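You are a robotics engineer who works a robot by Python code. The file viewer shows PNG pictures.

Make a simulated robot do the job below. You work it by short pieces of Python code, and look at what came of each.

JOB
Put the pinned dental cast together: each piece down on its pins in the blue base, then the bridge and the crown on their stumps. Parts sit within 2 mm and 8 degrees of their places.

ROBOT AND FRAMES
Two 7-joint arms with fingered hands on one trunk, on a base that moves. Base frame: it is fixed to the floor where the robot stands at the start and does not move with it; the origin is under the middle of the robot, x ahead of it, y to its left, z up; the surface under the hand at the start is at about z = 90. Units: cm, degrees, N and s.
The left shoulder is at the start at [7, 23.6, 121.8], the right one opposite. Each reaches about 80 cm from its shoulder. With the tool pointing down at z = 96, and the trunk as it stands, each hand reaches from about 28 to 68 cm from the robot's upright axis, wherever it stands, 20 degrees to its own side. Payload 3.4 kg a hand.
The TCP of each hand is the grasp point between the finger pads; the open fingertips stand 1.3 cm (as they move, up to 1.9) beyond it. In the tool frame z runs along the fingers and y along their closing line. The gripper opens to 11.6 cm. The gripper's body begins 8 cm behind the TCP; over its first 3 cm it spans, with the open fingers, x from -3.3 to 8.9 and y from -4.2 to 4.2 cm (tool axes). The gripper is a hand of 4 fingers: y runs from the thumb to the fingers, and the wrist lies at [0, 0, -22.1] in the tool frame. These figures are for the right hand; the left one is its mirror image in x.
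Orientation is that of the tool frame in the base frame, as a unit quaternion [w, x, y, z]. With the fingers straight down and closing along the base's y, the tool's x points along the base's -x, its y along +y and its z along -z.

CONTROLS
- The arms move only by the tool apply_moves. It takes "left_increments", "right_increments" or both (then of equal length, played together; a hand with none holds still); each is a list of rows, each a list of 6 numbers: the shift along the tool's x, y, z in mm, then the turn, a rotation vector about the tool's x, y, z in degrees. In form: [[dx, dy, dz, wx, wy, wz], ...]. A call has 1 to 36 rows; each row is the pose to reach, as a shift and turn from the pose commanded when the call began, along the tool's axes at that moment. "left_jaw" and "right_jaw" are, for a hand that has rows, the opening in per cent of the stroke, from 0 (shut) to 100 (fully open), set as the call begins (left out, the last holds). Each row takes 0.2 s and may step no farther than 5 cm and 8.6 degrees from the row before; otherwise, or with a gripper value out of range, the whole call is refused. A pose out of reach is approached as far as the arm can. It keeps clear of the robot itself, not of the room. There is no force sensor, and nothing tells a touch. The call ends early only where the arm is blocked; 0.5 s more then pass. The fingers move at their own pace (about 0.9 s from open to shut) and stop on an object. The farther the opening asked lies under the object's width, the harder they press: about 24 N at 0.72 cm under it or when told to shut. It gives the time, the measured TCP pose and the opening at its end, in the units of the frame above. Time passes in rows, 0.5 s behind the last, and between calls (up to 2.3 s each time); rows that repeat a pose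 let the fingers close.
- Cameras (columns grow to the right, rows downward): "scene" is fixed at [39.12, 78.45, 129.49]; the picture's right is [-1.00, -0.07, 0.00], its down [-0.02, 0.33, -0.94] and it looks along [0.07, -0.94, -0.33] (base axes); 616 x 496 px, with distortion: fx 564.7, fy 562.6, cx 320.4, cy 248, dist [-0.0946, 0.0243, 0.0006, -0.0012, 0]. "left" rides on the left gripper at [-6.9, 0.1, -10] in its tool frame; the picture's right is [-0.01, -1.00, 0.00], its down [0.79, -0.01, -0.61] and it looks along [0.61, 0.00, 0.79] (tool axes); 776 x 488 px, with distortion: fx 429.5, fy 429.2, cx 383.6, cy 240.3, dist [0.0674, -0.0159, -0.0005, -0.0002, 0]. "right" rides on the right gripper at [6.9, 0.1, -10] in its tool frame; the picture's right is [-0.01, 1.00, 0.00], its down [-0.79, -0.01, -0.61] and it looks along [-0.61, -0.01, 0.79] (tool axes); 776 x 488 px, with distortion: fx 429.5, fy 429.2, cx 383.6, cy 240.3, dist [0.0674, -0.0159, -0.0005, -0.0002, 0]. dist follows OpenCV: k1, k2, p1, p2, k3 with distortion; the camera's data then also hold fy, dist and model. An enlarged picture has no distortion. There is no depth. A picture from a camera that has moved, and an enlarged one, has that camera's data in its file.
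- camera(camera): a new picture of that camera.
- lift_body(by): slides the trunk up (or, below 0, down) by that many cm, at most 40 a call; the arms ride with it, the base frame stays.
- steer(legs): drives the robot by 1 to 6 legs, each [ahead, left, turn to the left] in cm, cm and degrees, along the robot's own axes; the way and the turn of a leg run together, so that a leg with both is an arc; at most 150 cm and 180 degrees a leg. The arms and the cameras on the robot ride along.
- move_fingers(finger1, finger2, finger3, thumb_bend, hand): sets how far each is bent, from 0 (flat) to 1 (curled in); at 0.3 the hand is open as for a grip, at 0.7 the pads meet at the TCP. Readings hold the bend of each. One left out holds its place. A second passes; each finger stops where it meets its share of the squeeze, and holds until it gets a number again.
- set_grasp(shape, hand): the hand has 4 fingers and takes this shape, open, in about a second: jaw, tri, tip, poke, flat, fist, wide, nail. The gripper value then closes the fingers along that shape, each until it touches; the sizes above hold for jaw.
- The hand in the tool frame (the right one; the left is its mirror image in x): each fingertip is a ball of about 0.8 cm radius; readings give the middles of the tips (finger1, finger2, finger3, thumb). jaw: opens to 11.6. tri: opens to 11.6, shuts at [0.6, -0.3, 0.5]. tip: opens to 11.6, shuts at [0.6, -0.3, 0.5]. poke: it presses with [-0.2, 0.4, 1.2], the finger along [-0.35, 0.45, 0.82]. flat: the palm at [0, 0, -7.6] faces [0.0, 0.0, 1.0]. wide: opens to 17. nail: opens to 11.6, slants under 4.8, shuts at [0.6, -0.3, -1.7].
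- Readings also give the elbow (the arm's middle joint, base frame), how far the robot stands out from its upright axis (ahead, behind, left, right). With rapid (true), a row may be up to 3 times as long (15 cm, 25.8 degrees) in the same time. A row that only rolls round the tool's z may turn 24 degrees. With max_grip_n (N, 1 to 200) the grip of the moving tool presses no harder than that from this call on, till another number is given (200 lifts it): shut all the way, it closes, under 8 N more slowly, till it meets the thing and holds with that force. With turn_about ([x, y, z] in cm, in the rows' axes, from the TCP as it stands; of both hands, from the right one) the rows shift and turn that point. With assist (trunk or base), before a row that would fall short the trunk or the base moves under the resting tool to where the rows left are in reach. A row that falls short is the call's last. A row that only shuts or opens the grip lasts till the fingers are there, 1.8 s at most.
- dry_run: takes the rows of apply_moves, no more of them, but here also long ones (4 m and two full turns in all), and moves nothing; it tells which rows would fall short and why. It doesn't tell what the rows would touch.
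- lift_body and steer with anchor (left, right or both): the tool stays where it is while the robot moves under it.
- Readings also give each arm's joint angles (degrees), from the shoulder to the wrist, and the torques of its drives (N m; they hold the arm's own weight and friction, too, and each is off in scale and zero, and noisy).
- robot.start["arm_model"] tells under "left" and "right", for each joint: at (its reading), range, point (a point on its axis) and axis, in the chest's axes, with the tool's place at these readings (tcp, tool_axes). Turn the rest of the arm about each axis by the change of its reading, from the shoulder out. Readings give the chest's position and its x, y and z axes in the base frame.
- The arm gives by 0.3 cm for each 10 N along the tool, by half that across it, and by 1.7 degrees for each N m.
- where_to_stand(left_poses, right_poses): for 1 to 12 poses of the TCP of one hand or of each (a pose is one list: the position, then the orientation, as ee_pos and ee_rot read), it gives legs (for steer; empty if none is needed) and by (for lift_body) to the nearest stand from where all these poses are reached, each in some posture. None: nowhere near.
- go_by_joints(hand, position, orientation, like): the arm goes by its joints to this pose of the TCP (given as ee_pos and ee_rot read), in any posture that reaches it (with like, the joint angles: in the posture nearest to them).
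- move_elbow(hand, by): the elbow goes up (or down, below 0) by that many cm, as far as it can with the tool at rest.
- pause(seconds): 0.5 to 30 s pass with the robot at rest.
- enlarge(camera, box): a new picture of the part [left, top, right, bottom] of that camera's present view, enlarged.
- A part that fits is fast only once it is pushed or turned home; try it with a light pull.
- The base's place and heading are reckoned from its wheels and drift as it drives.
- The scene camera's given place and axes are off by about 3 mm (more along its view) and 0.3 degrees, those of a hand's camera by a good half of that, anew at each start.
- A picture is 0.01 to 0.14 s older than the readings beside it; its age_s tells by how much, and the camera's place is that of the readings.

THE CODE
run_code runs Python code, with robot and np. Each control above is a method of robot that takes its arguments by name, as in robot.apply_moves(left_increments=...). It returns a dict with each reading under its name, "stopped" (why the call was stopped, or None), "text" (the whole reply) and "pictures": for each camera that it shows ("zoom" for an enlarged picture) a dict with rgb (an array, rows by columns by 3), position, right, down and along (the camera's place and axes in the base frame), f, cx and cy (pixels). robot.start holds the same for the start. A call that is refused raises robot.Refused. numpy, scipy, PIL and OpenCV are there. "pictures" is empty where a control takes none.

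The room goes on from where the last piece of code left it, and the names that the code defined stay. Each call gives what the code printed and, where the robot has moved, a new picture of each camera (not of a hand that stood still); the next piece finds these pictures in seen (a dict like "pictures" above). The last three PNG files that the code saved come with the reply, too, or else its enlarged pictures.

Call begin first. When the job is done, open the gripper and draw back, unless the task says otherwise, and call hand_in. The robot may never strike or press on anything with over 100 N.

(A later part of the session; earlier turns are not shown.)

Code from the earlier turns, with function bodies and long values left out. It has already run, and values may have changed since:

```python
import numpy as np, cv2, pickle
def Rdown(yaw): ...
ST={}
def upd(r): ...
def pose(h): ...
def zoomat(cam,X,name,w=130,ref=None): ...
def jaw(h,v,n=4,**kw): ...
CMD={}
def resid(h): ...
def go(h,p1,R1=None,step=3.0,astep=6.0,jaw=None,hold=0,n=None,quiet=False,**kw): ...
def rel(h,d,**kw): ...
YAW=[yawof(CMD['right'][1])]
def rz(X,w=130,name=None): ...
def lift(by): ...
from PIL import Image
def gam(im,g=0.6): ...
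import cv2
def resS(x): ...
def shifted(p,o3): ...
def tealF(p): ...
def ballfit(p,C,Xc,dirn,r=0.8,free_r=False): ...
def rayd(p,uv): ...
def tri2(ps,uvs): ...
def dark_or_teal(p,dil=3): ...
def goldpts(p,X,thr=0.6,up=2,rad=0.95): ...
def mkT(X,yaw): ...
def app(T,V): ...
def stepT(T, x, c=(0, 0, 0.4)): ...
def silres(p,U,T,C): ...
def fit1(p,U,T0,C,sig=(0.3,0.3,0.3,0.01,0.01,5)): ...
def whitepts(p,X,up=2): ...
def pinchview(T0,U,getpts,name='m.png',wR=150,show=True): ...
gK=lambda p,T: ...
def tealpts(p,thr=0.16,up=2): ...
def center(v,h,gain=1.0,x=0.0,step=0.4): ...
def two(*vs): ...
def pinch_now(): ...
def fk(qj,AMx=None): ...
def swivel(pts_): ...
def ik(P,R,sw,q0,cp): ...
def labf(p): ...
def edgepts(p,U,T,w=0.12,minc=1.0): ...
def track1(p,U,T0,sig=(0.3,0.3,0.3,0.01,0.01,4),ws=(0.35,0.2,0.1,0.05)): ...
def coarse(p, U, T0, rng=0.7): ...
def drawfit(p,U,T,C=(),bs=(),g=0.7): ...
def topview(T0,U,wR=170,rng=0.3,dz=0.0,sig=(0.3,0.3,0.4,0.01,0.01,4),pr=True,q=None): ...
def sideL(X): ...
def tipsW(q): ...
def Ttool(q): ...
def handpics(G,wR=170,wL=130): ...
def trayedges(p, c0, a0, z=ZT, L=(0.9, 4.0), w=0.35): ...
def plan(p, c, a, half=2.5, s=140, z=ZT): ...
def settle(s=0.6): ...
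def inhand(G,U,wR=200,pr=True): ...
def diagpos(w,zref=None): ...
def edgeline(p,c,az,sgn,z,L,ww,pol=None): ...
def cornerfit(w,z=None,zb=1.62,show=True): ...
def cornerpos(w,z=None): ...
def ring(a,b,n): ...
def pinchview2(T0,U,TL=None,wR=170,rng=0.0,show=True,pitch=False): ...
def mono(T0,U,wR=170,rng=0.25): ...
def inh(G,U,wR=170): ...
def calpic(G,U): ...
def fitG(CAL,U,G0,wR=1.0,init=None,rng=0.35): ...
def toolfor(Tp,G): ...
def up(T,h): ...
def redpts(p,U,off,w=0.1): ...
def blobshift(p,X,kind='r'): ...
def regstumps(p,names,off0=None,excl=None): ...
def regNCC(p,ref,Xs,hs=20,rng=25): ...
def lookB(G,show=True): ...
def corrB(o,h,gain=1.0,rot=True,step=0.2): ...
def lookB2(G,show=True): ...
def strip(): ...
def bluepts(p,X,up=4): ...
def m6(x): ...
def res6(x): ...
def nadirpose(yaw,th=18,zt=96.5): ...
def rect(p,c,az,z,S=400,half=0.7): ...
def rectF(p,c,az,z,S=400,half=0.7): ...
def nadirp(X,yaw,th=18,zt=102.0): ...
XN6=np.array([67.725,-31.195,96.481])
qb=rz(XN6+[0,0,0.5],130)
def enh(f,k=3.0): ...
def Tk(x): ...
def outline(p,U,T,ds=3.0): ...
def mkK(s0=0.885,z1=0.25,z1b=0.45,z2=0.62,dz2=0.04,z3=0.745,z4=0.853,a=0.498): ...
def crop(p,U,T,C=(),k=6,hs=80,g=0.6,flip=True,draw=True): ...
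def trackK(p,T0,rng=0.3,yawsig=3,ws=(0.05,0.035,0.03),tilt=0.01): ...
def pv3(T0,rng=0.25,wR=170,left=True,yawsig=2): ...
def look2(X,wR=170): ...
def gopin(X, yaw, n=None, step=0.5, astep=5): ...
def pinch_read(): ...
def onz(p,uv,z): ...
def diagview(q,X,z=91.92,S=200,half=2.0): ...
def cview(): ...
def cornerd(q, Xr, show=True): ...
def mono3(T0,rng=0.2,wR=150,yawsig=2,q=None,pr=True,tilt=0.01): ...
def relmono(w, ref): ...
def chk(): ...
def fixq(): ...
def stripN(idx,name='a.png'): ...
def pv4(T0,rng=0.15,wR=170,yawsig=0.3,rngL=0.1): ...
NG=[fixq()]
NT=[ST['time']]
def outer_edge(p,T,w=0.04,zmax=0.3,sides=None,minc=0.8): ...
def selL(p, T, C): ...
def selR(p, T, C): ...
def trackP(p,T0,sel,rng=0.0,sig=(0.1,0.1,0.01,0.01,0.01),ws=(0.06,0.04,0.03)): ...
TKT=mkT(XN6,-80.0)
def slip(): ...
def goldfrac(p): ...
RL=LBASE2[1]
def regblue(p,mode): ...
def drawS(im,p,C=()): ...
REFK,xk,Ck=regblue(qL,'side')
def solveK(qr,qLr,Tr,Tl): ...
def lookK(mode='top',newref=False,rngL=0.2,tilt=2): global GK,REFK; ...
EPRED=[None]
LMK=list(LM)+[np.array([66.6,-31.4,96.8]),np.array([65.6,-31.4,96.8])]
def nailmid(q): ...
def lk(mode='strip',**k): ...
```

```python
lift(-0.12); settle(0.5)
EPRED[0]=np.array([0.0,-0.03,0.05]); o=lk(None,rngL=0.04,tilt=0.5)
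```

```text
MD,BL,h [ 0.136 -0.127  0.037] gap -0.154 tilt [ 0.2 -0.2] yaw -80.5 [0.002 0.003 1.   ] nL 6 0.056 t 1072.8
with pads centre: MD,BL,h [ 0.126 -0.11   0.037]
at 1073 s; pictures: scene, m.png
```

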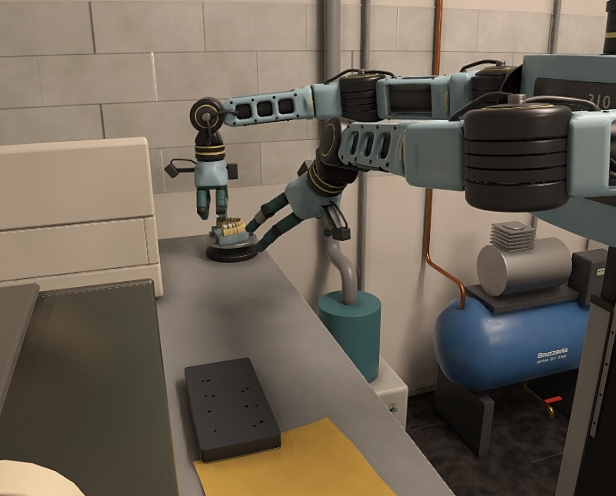

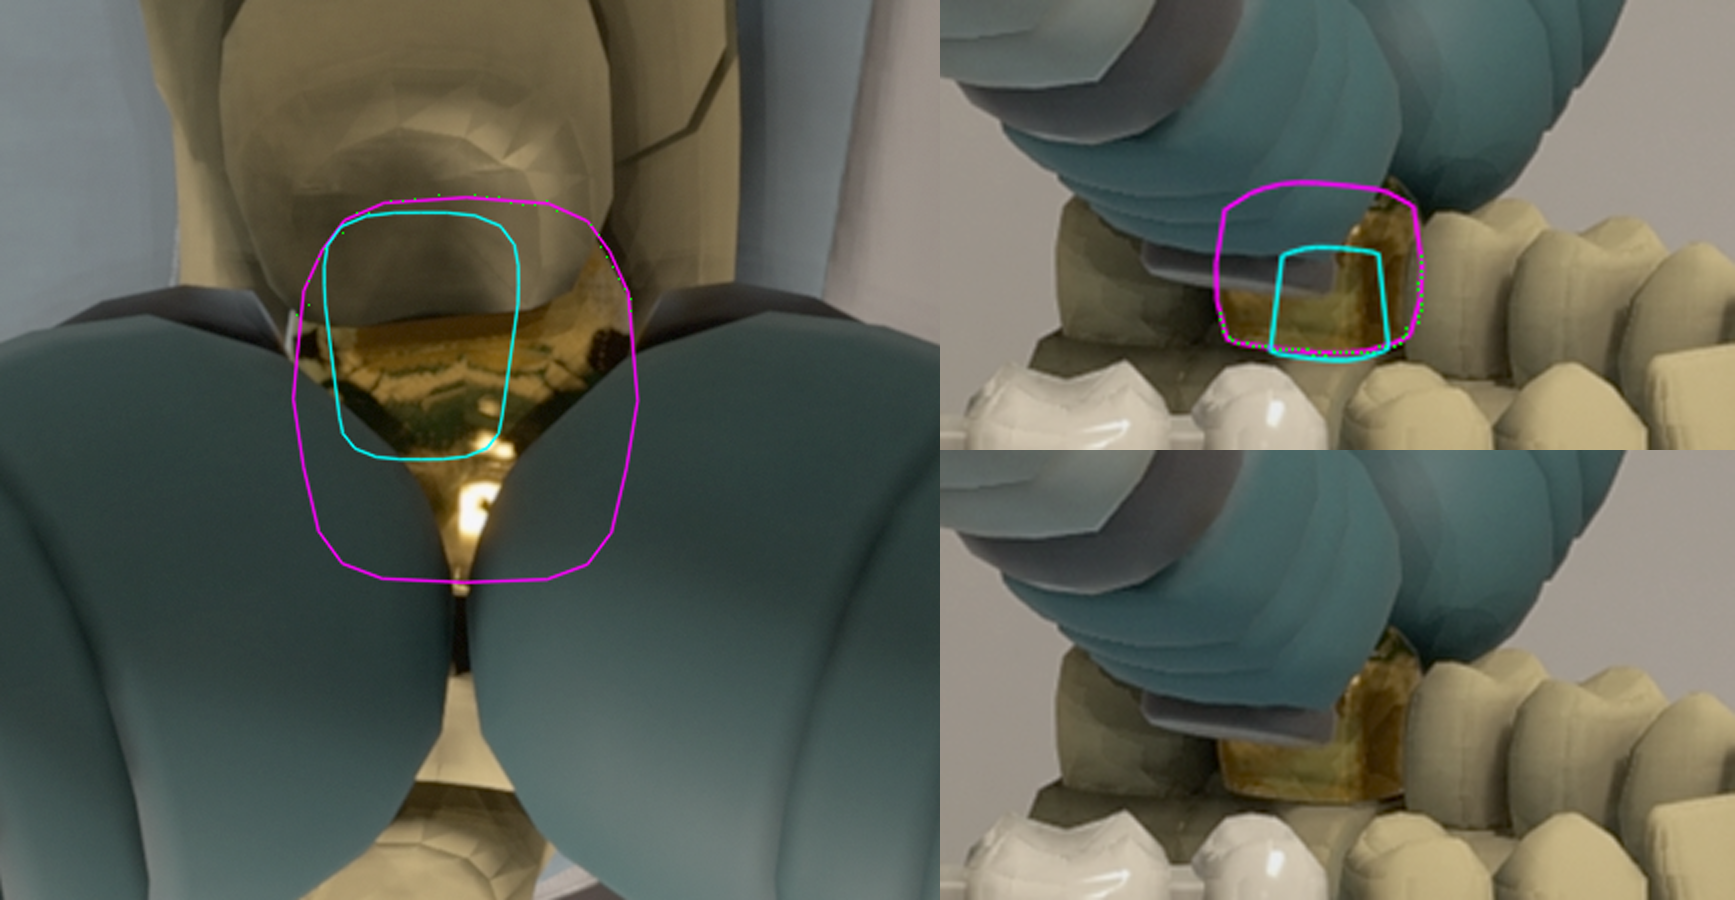

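```python
jaw('right',6,n=5); jaw('right',12,n=3); settle(0.5)
q=rz(XN6+[0,0,0.5],170); qL=zoomat('left',XN6+[0,0,0.6],None,w=130)
Image.fromarray(np.hstack([gam(q['rgb'],0.7),gam(qL['rgb'],0.7)[::-1,::-1]])).save('m.png')
```

```text
jaw 6 w 0.6 [[1.88, 1.09, -1.7], [-1.92, 1.23, -1.77], [-1.91, -1.18, -1.67], [1.92, -1.08, -1.69]] [0.73, 0.73, 0.73, 0.48] [69.64, -30.79, 96.08]
jaw 12 w 1.36 [[1.91, 1.53, -1.67], [-1.86, 1.51, -1.71], [-1.78, -1.48, -1.67], [1.89, -1.5, -1.66]] [0.71, 0.71, 0.71, 0.48] [69.63, -30.79, 96.08]
at 1076 s; pictures: scene, right, m.png
```

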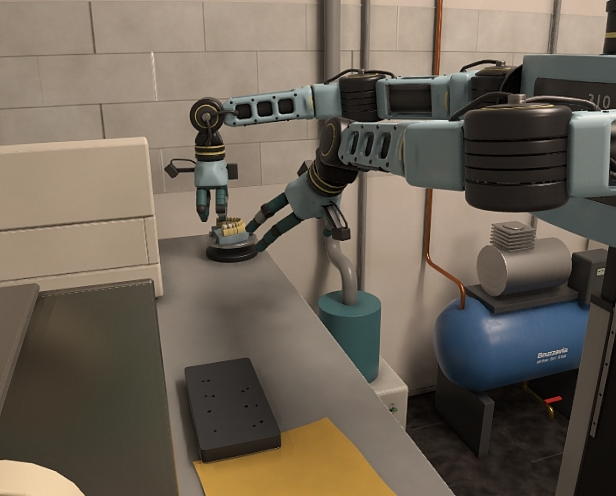

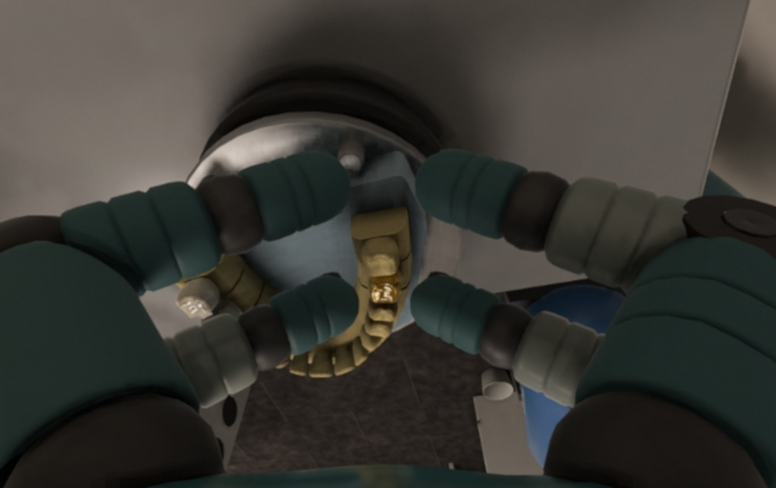

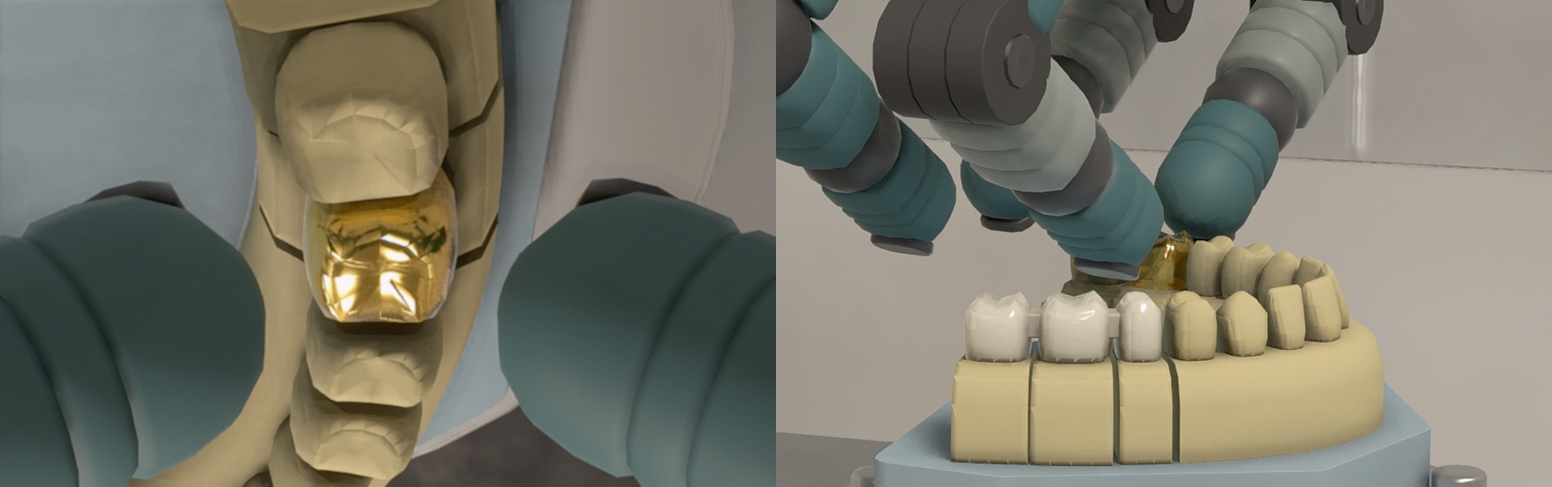

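```python
lift(1.2)
rel('right',[0,0,4.5],step=0.8,quiet=True); settle(0.5); print(pose('right')[0],pose('left')[0])
qL=zoomat('left',np.array([66.3,-28.8,96.0]),None,w=130); qL2=zoomat('left',np.array([66.3,-28.8,96.0]),None,w=130)
im=gam(((qL['rgb'].astype(float)+qL2['rgb'])/2).astype(np.uint8),0.75)[::-1,::-1]
Image.fromarray(cv2.resize(im,None,fx=2.4,fy=2.4,interpolation=cv2.INTER_CUBIC)).save('a.png')
```

```text
[ 69.62 -30.94 101.89] [ 50.84  -9.83 102.86]
at 1079 s; pictures: scene, right, left, a.png
```

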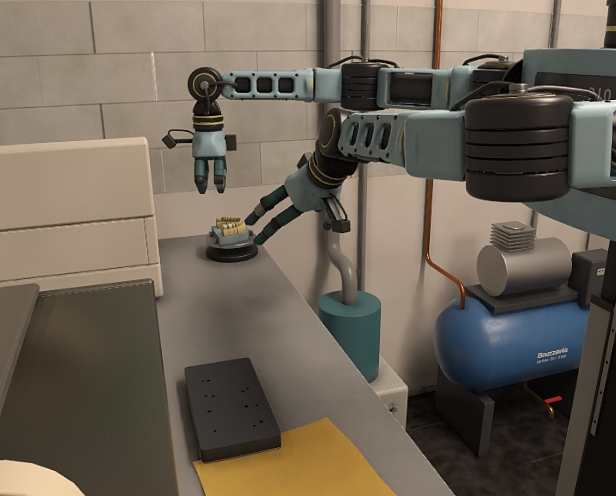

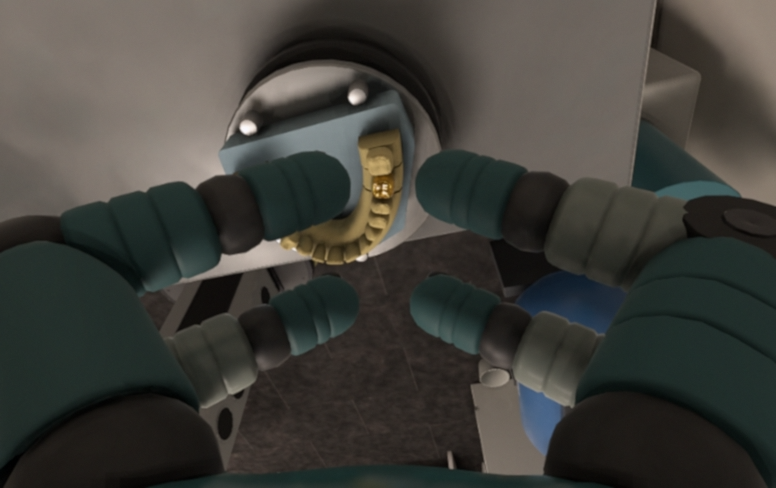

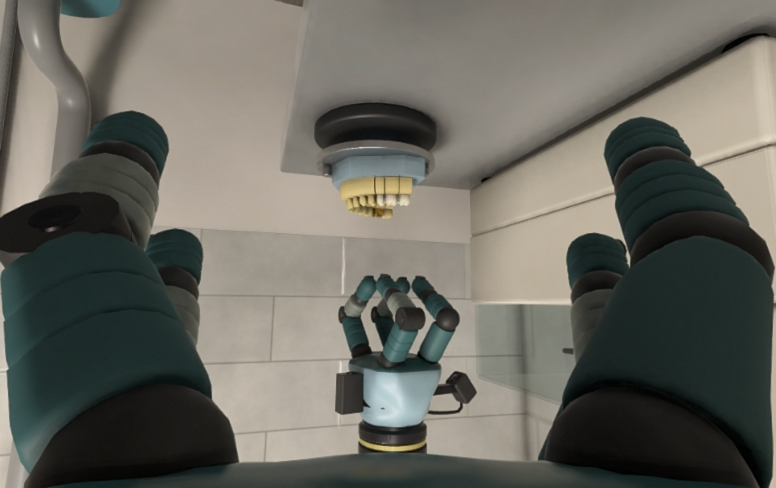

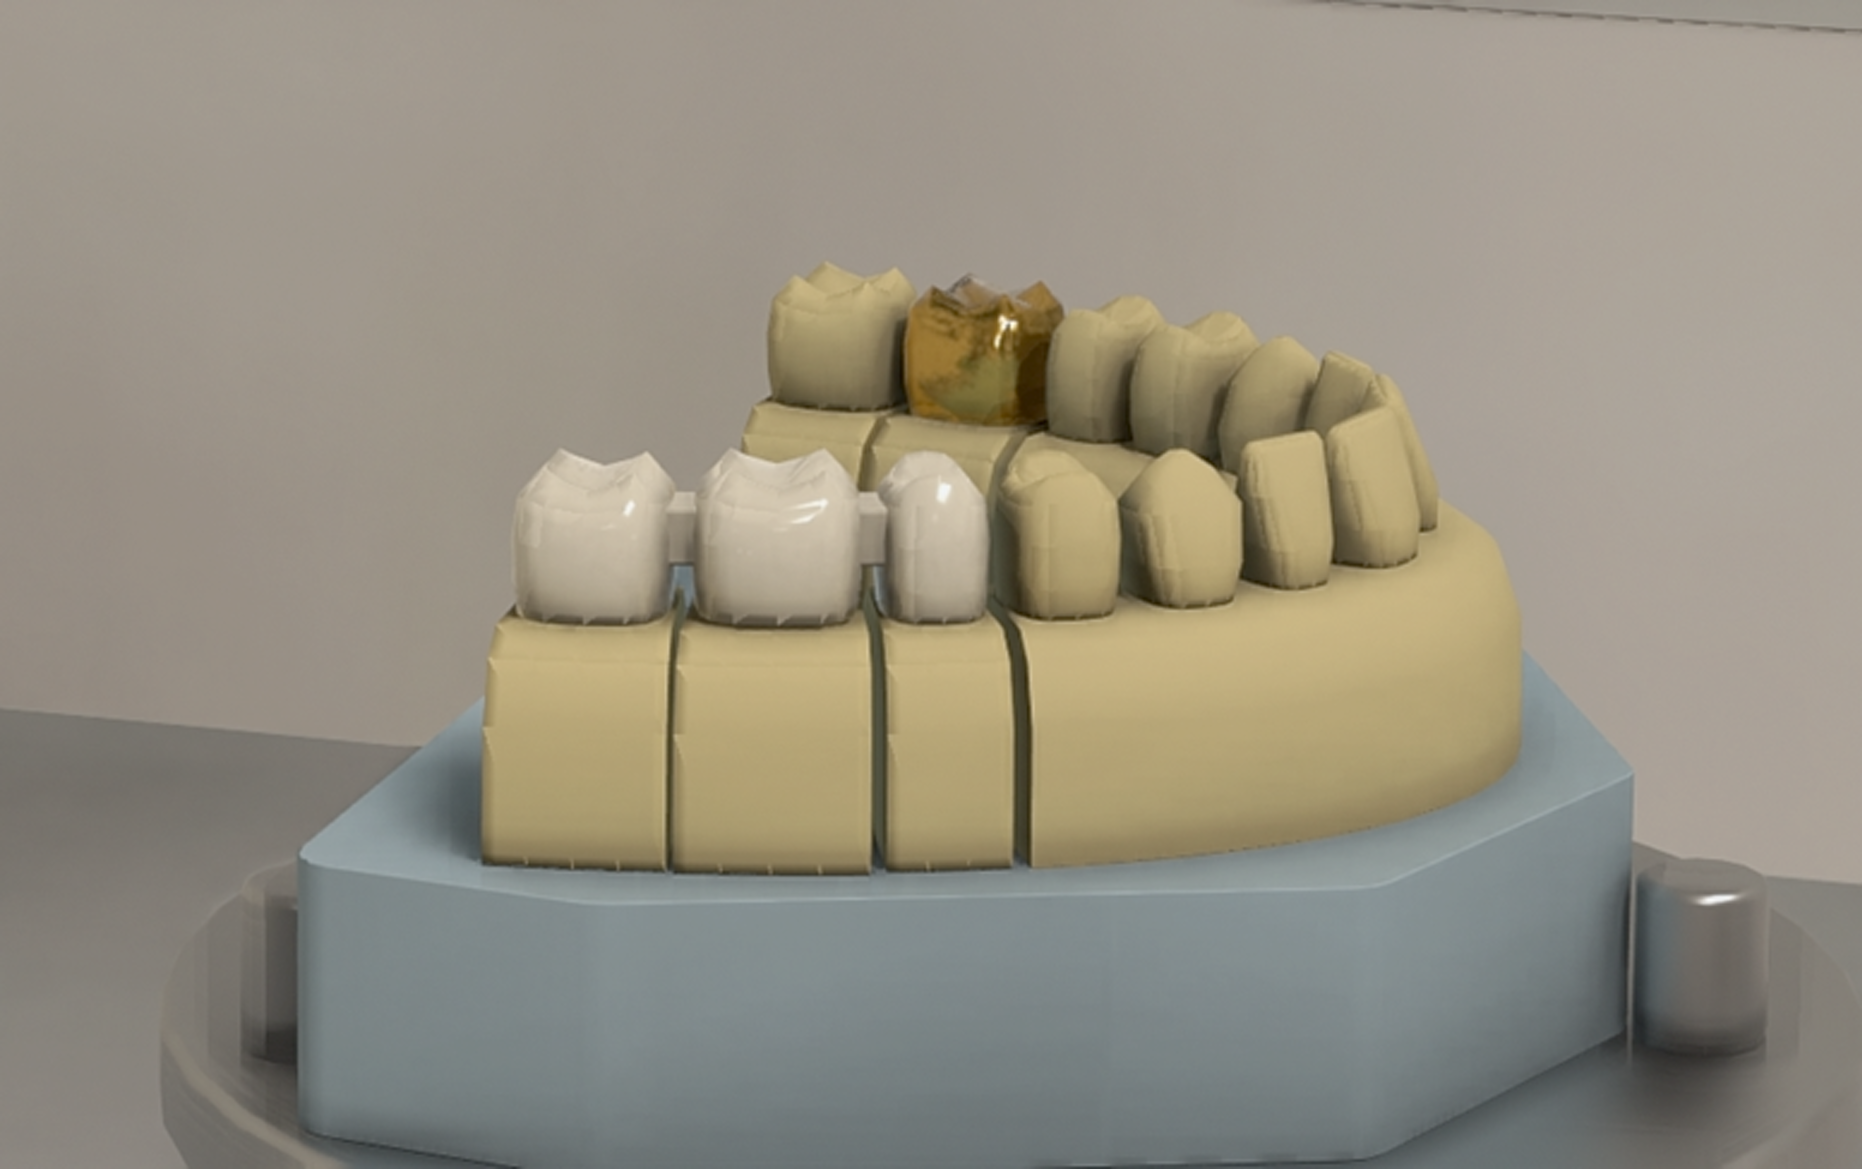

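```python
qLr,nL,sp=regNCC(zoomat('left',XN6+[0,0,0.6],None,w=130),REFK,LMK,hs=16,rng=30)
Tl,Cl,e_=trackK(qLr,TKT,0.05,yawsig=0.01,tilt=2); d=Tl[:3,3]-XN6
print('side view: across %.3f, up %.3f'%(d@qLr['right'],d@qLr['down']),'axis',np.round(Tl[:3,2],3),nL)
rel('right',[-1.5,0,1.5],step=1.0,quiet=True)
upd(robot.set_grasp(shape='jaw',hand='right')); jaw('right',100,n=4)
r0=resid('right')[0]
p,R=nadirp(XN6,190,zt=102.6); go('right',p-[0.5,0.3,0],R,quiet=True); settle(0.6)
qk=rz(XN6+[0,0,0.5],130); qk2=rz(XN6+[0,0,0.5],130); qw=rz(XN6+[-1.0,2.5,0.3],330); print(qk['position'])
f1=rectF(qk,XN6,10,96.95,S=330,half=1.35)[0]; f0=rectF(qb,XN6,10,96.7,S=330,half=1.35)[0]
Image.fromarray(np.hstack([gam(np.clip(f,0,255).astype(np.uint8),0.8) for f in (f0,f1)])).save('a.png')
Image.fromarray(gam(qw['rgb'],0.9)).save('b.png')
```

```text
side view: across 0.014, up 0.001 axis [ 0.02  -0.049  0.999] 6
jaw 100 w 11.56 [[1.88, 6.59, 0.49], [-1.92, 6.62, 0.57], [-1.9, -6.6, 0.5], [1.82, -6.61, 0.51]] [0.3, 0.3, 0.3, 0.29] [67.95, -31.03, 103.29]
[ 68.049 -31.149 114.053]
at 1084 s; pictures: scene, right, a.png, b.png
```

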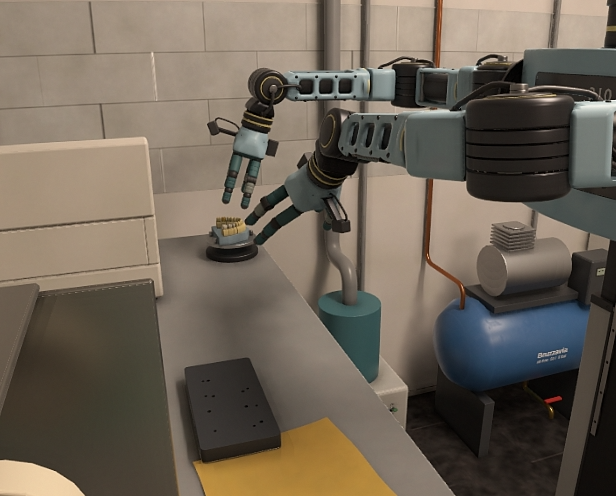

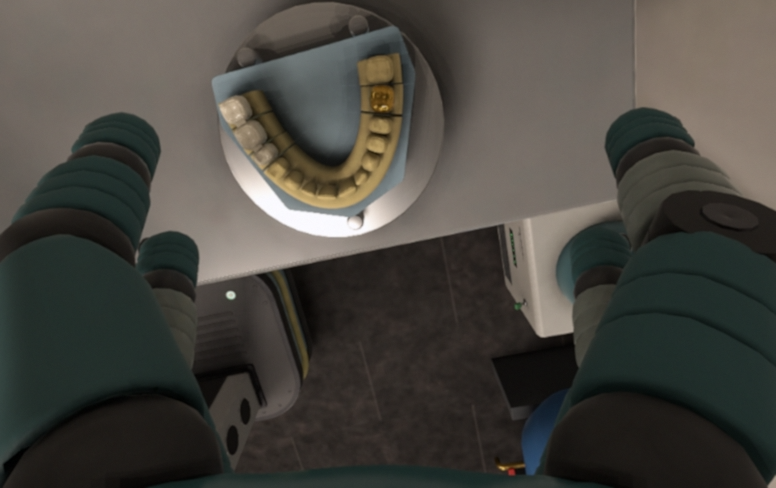

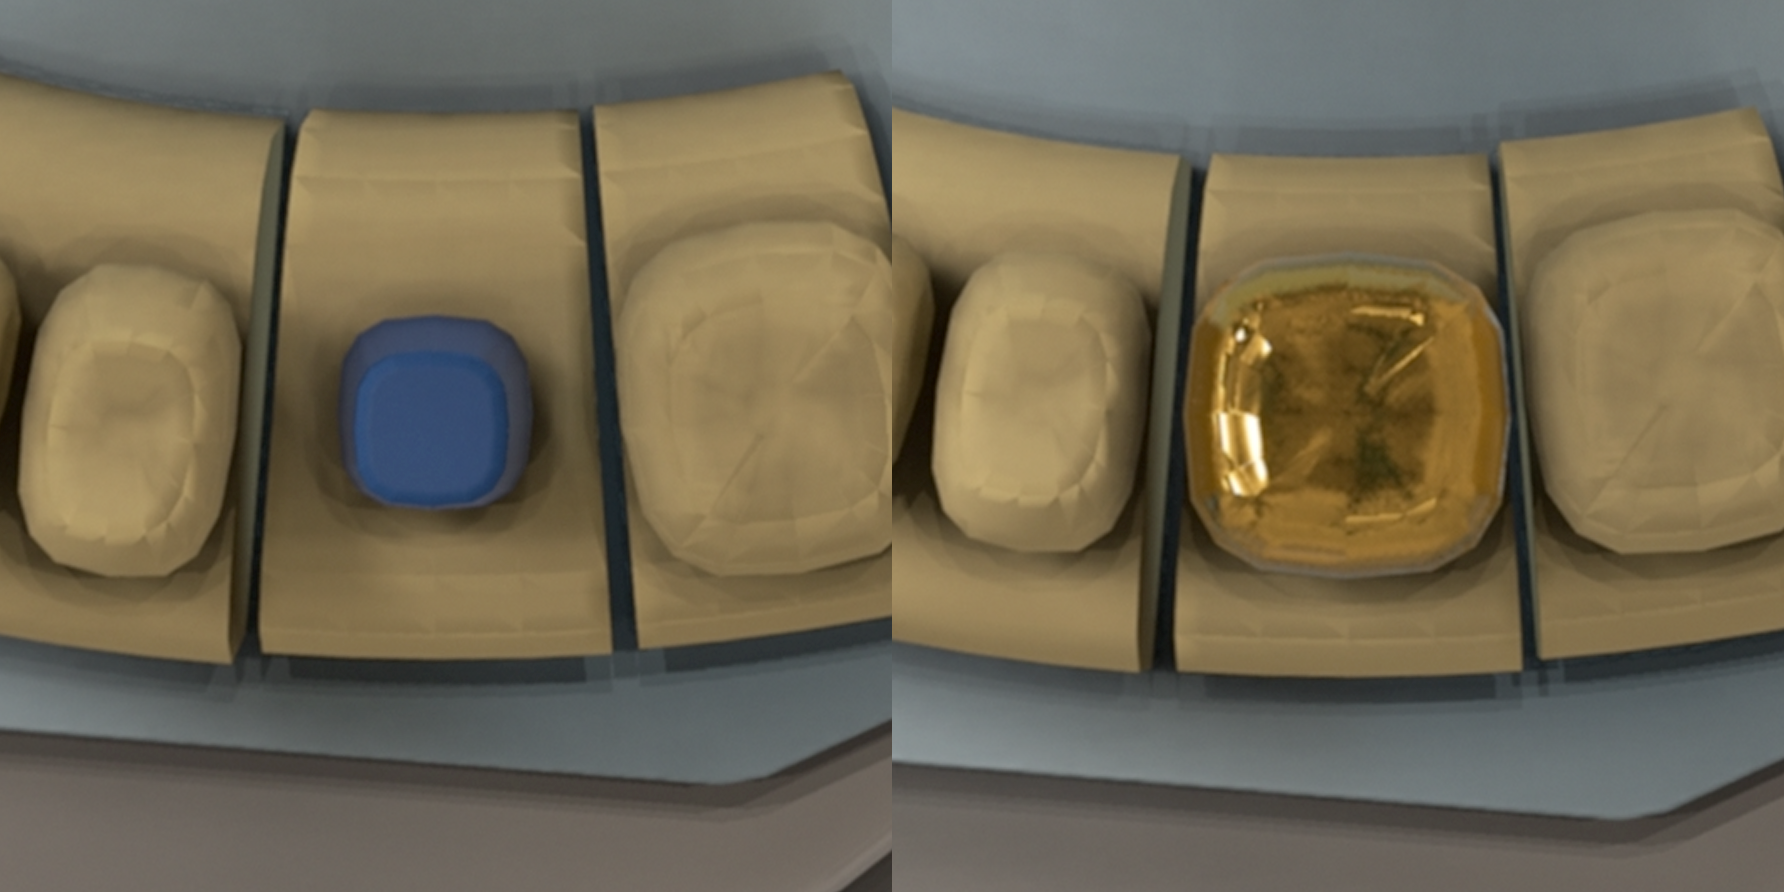

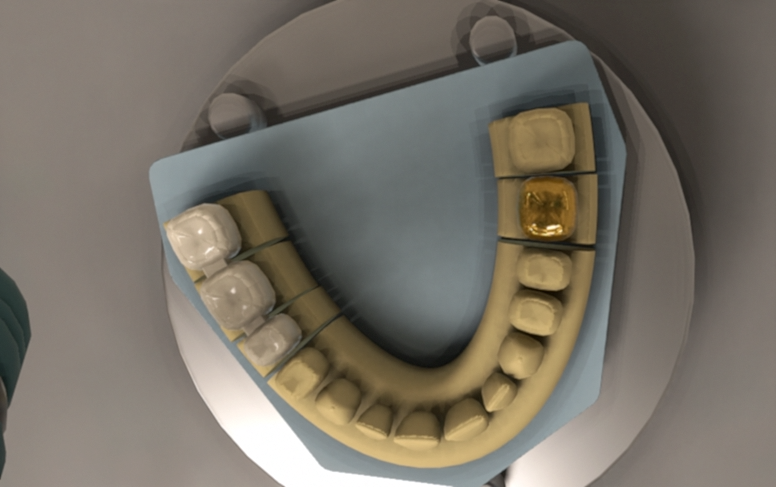

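```python
go('left',np.array([48.0,-2.0,105.0]),RL,step=3,quiet=True)
go('left',np.array([42.0,22.0,106.0]),RL,step=4,quiet=True)
P=CMD['right'][0].copy(); go('right',P+[-1,0,4.0],Rdown(190),step=1.5,quiet=True); YAW[0]=190
go('right',np.array([54.0,-27.0,109.0]),Rdown(190),step=3,quiet=True); settle(2.0)
print(pose('left')[0],pose('right')[0],ST['left_grip_width'],ST['right_grip_width'])
s=robot.enlarge(camera='scene',box=[178,195,288,283])['pictures']['zoom']
l=zoomat('left',np.array([66.3,-28.8,96.0]),None,w=130)
Image.fromarray(np.hstack([cv2.resize(gam(s['rgb'],0.85),(606,487)),gam(l['rgb'],0.8)[::-1,::-1]])).save('a.png')
```

```text
[ 42.04  22.12 106.24] [ 54.67 -26.97 108.94] 11.58 11.56
at 1093 s; pictures: scene, right, left, a.png
```

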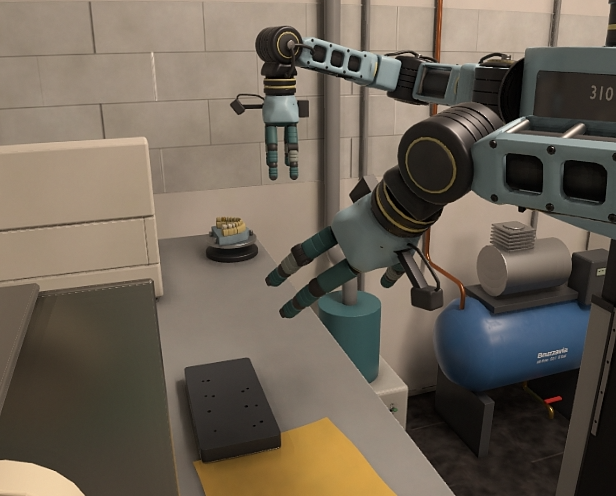

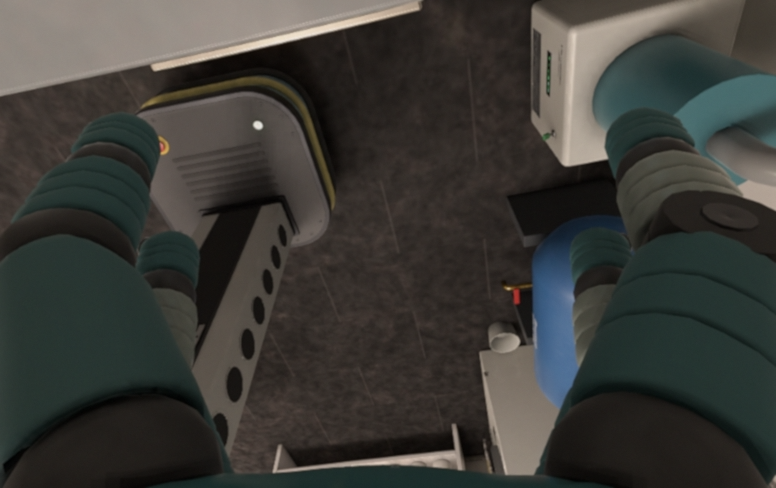

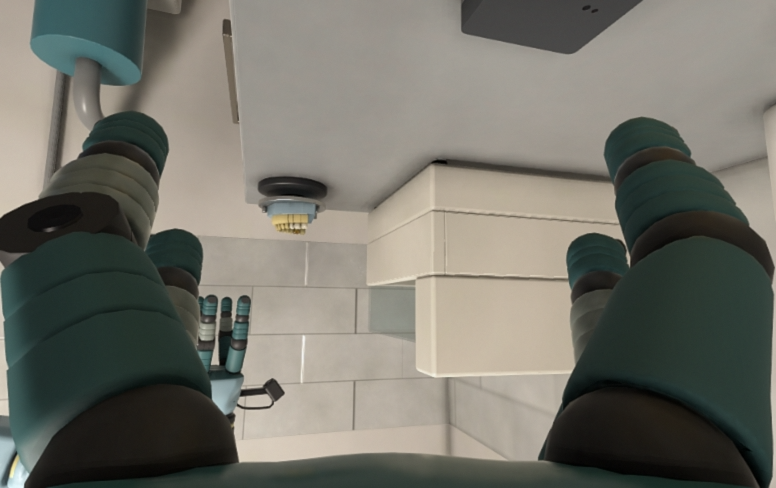

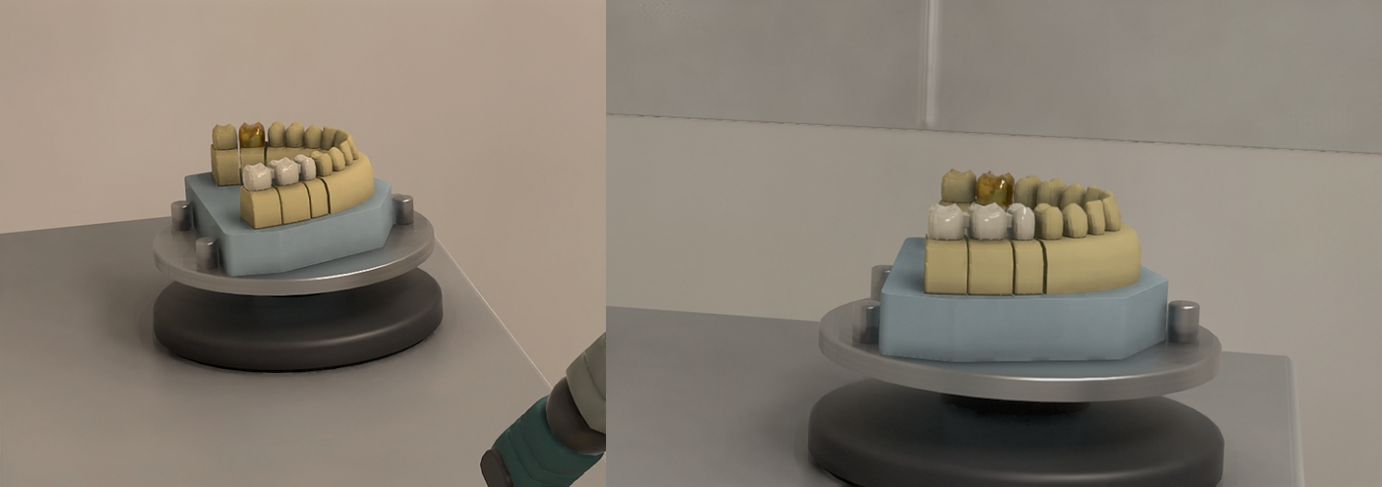

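Request:
hand_in()

```text
Handed in.
```

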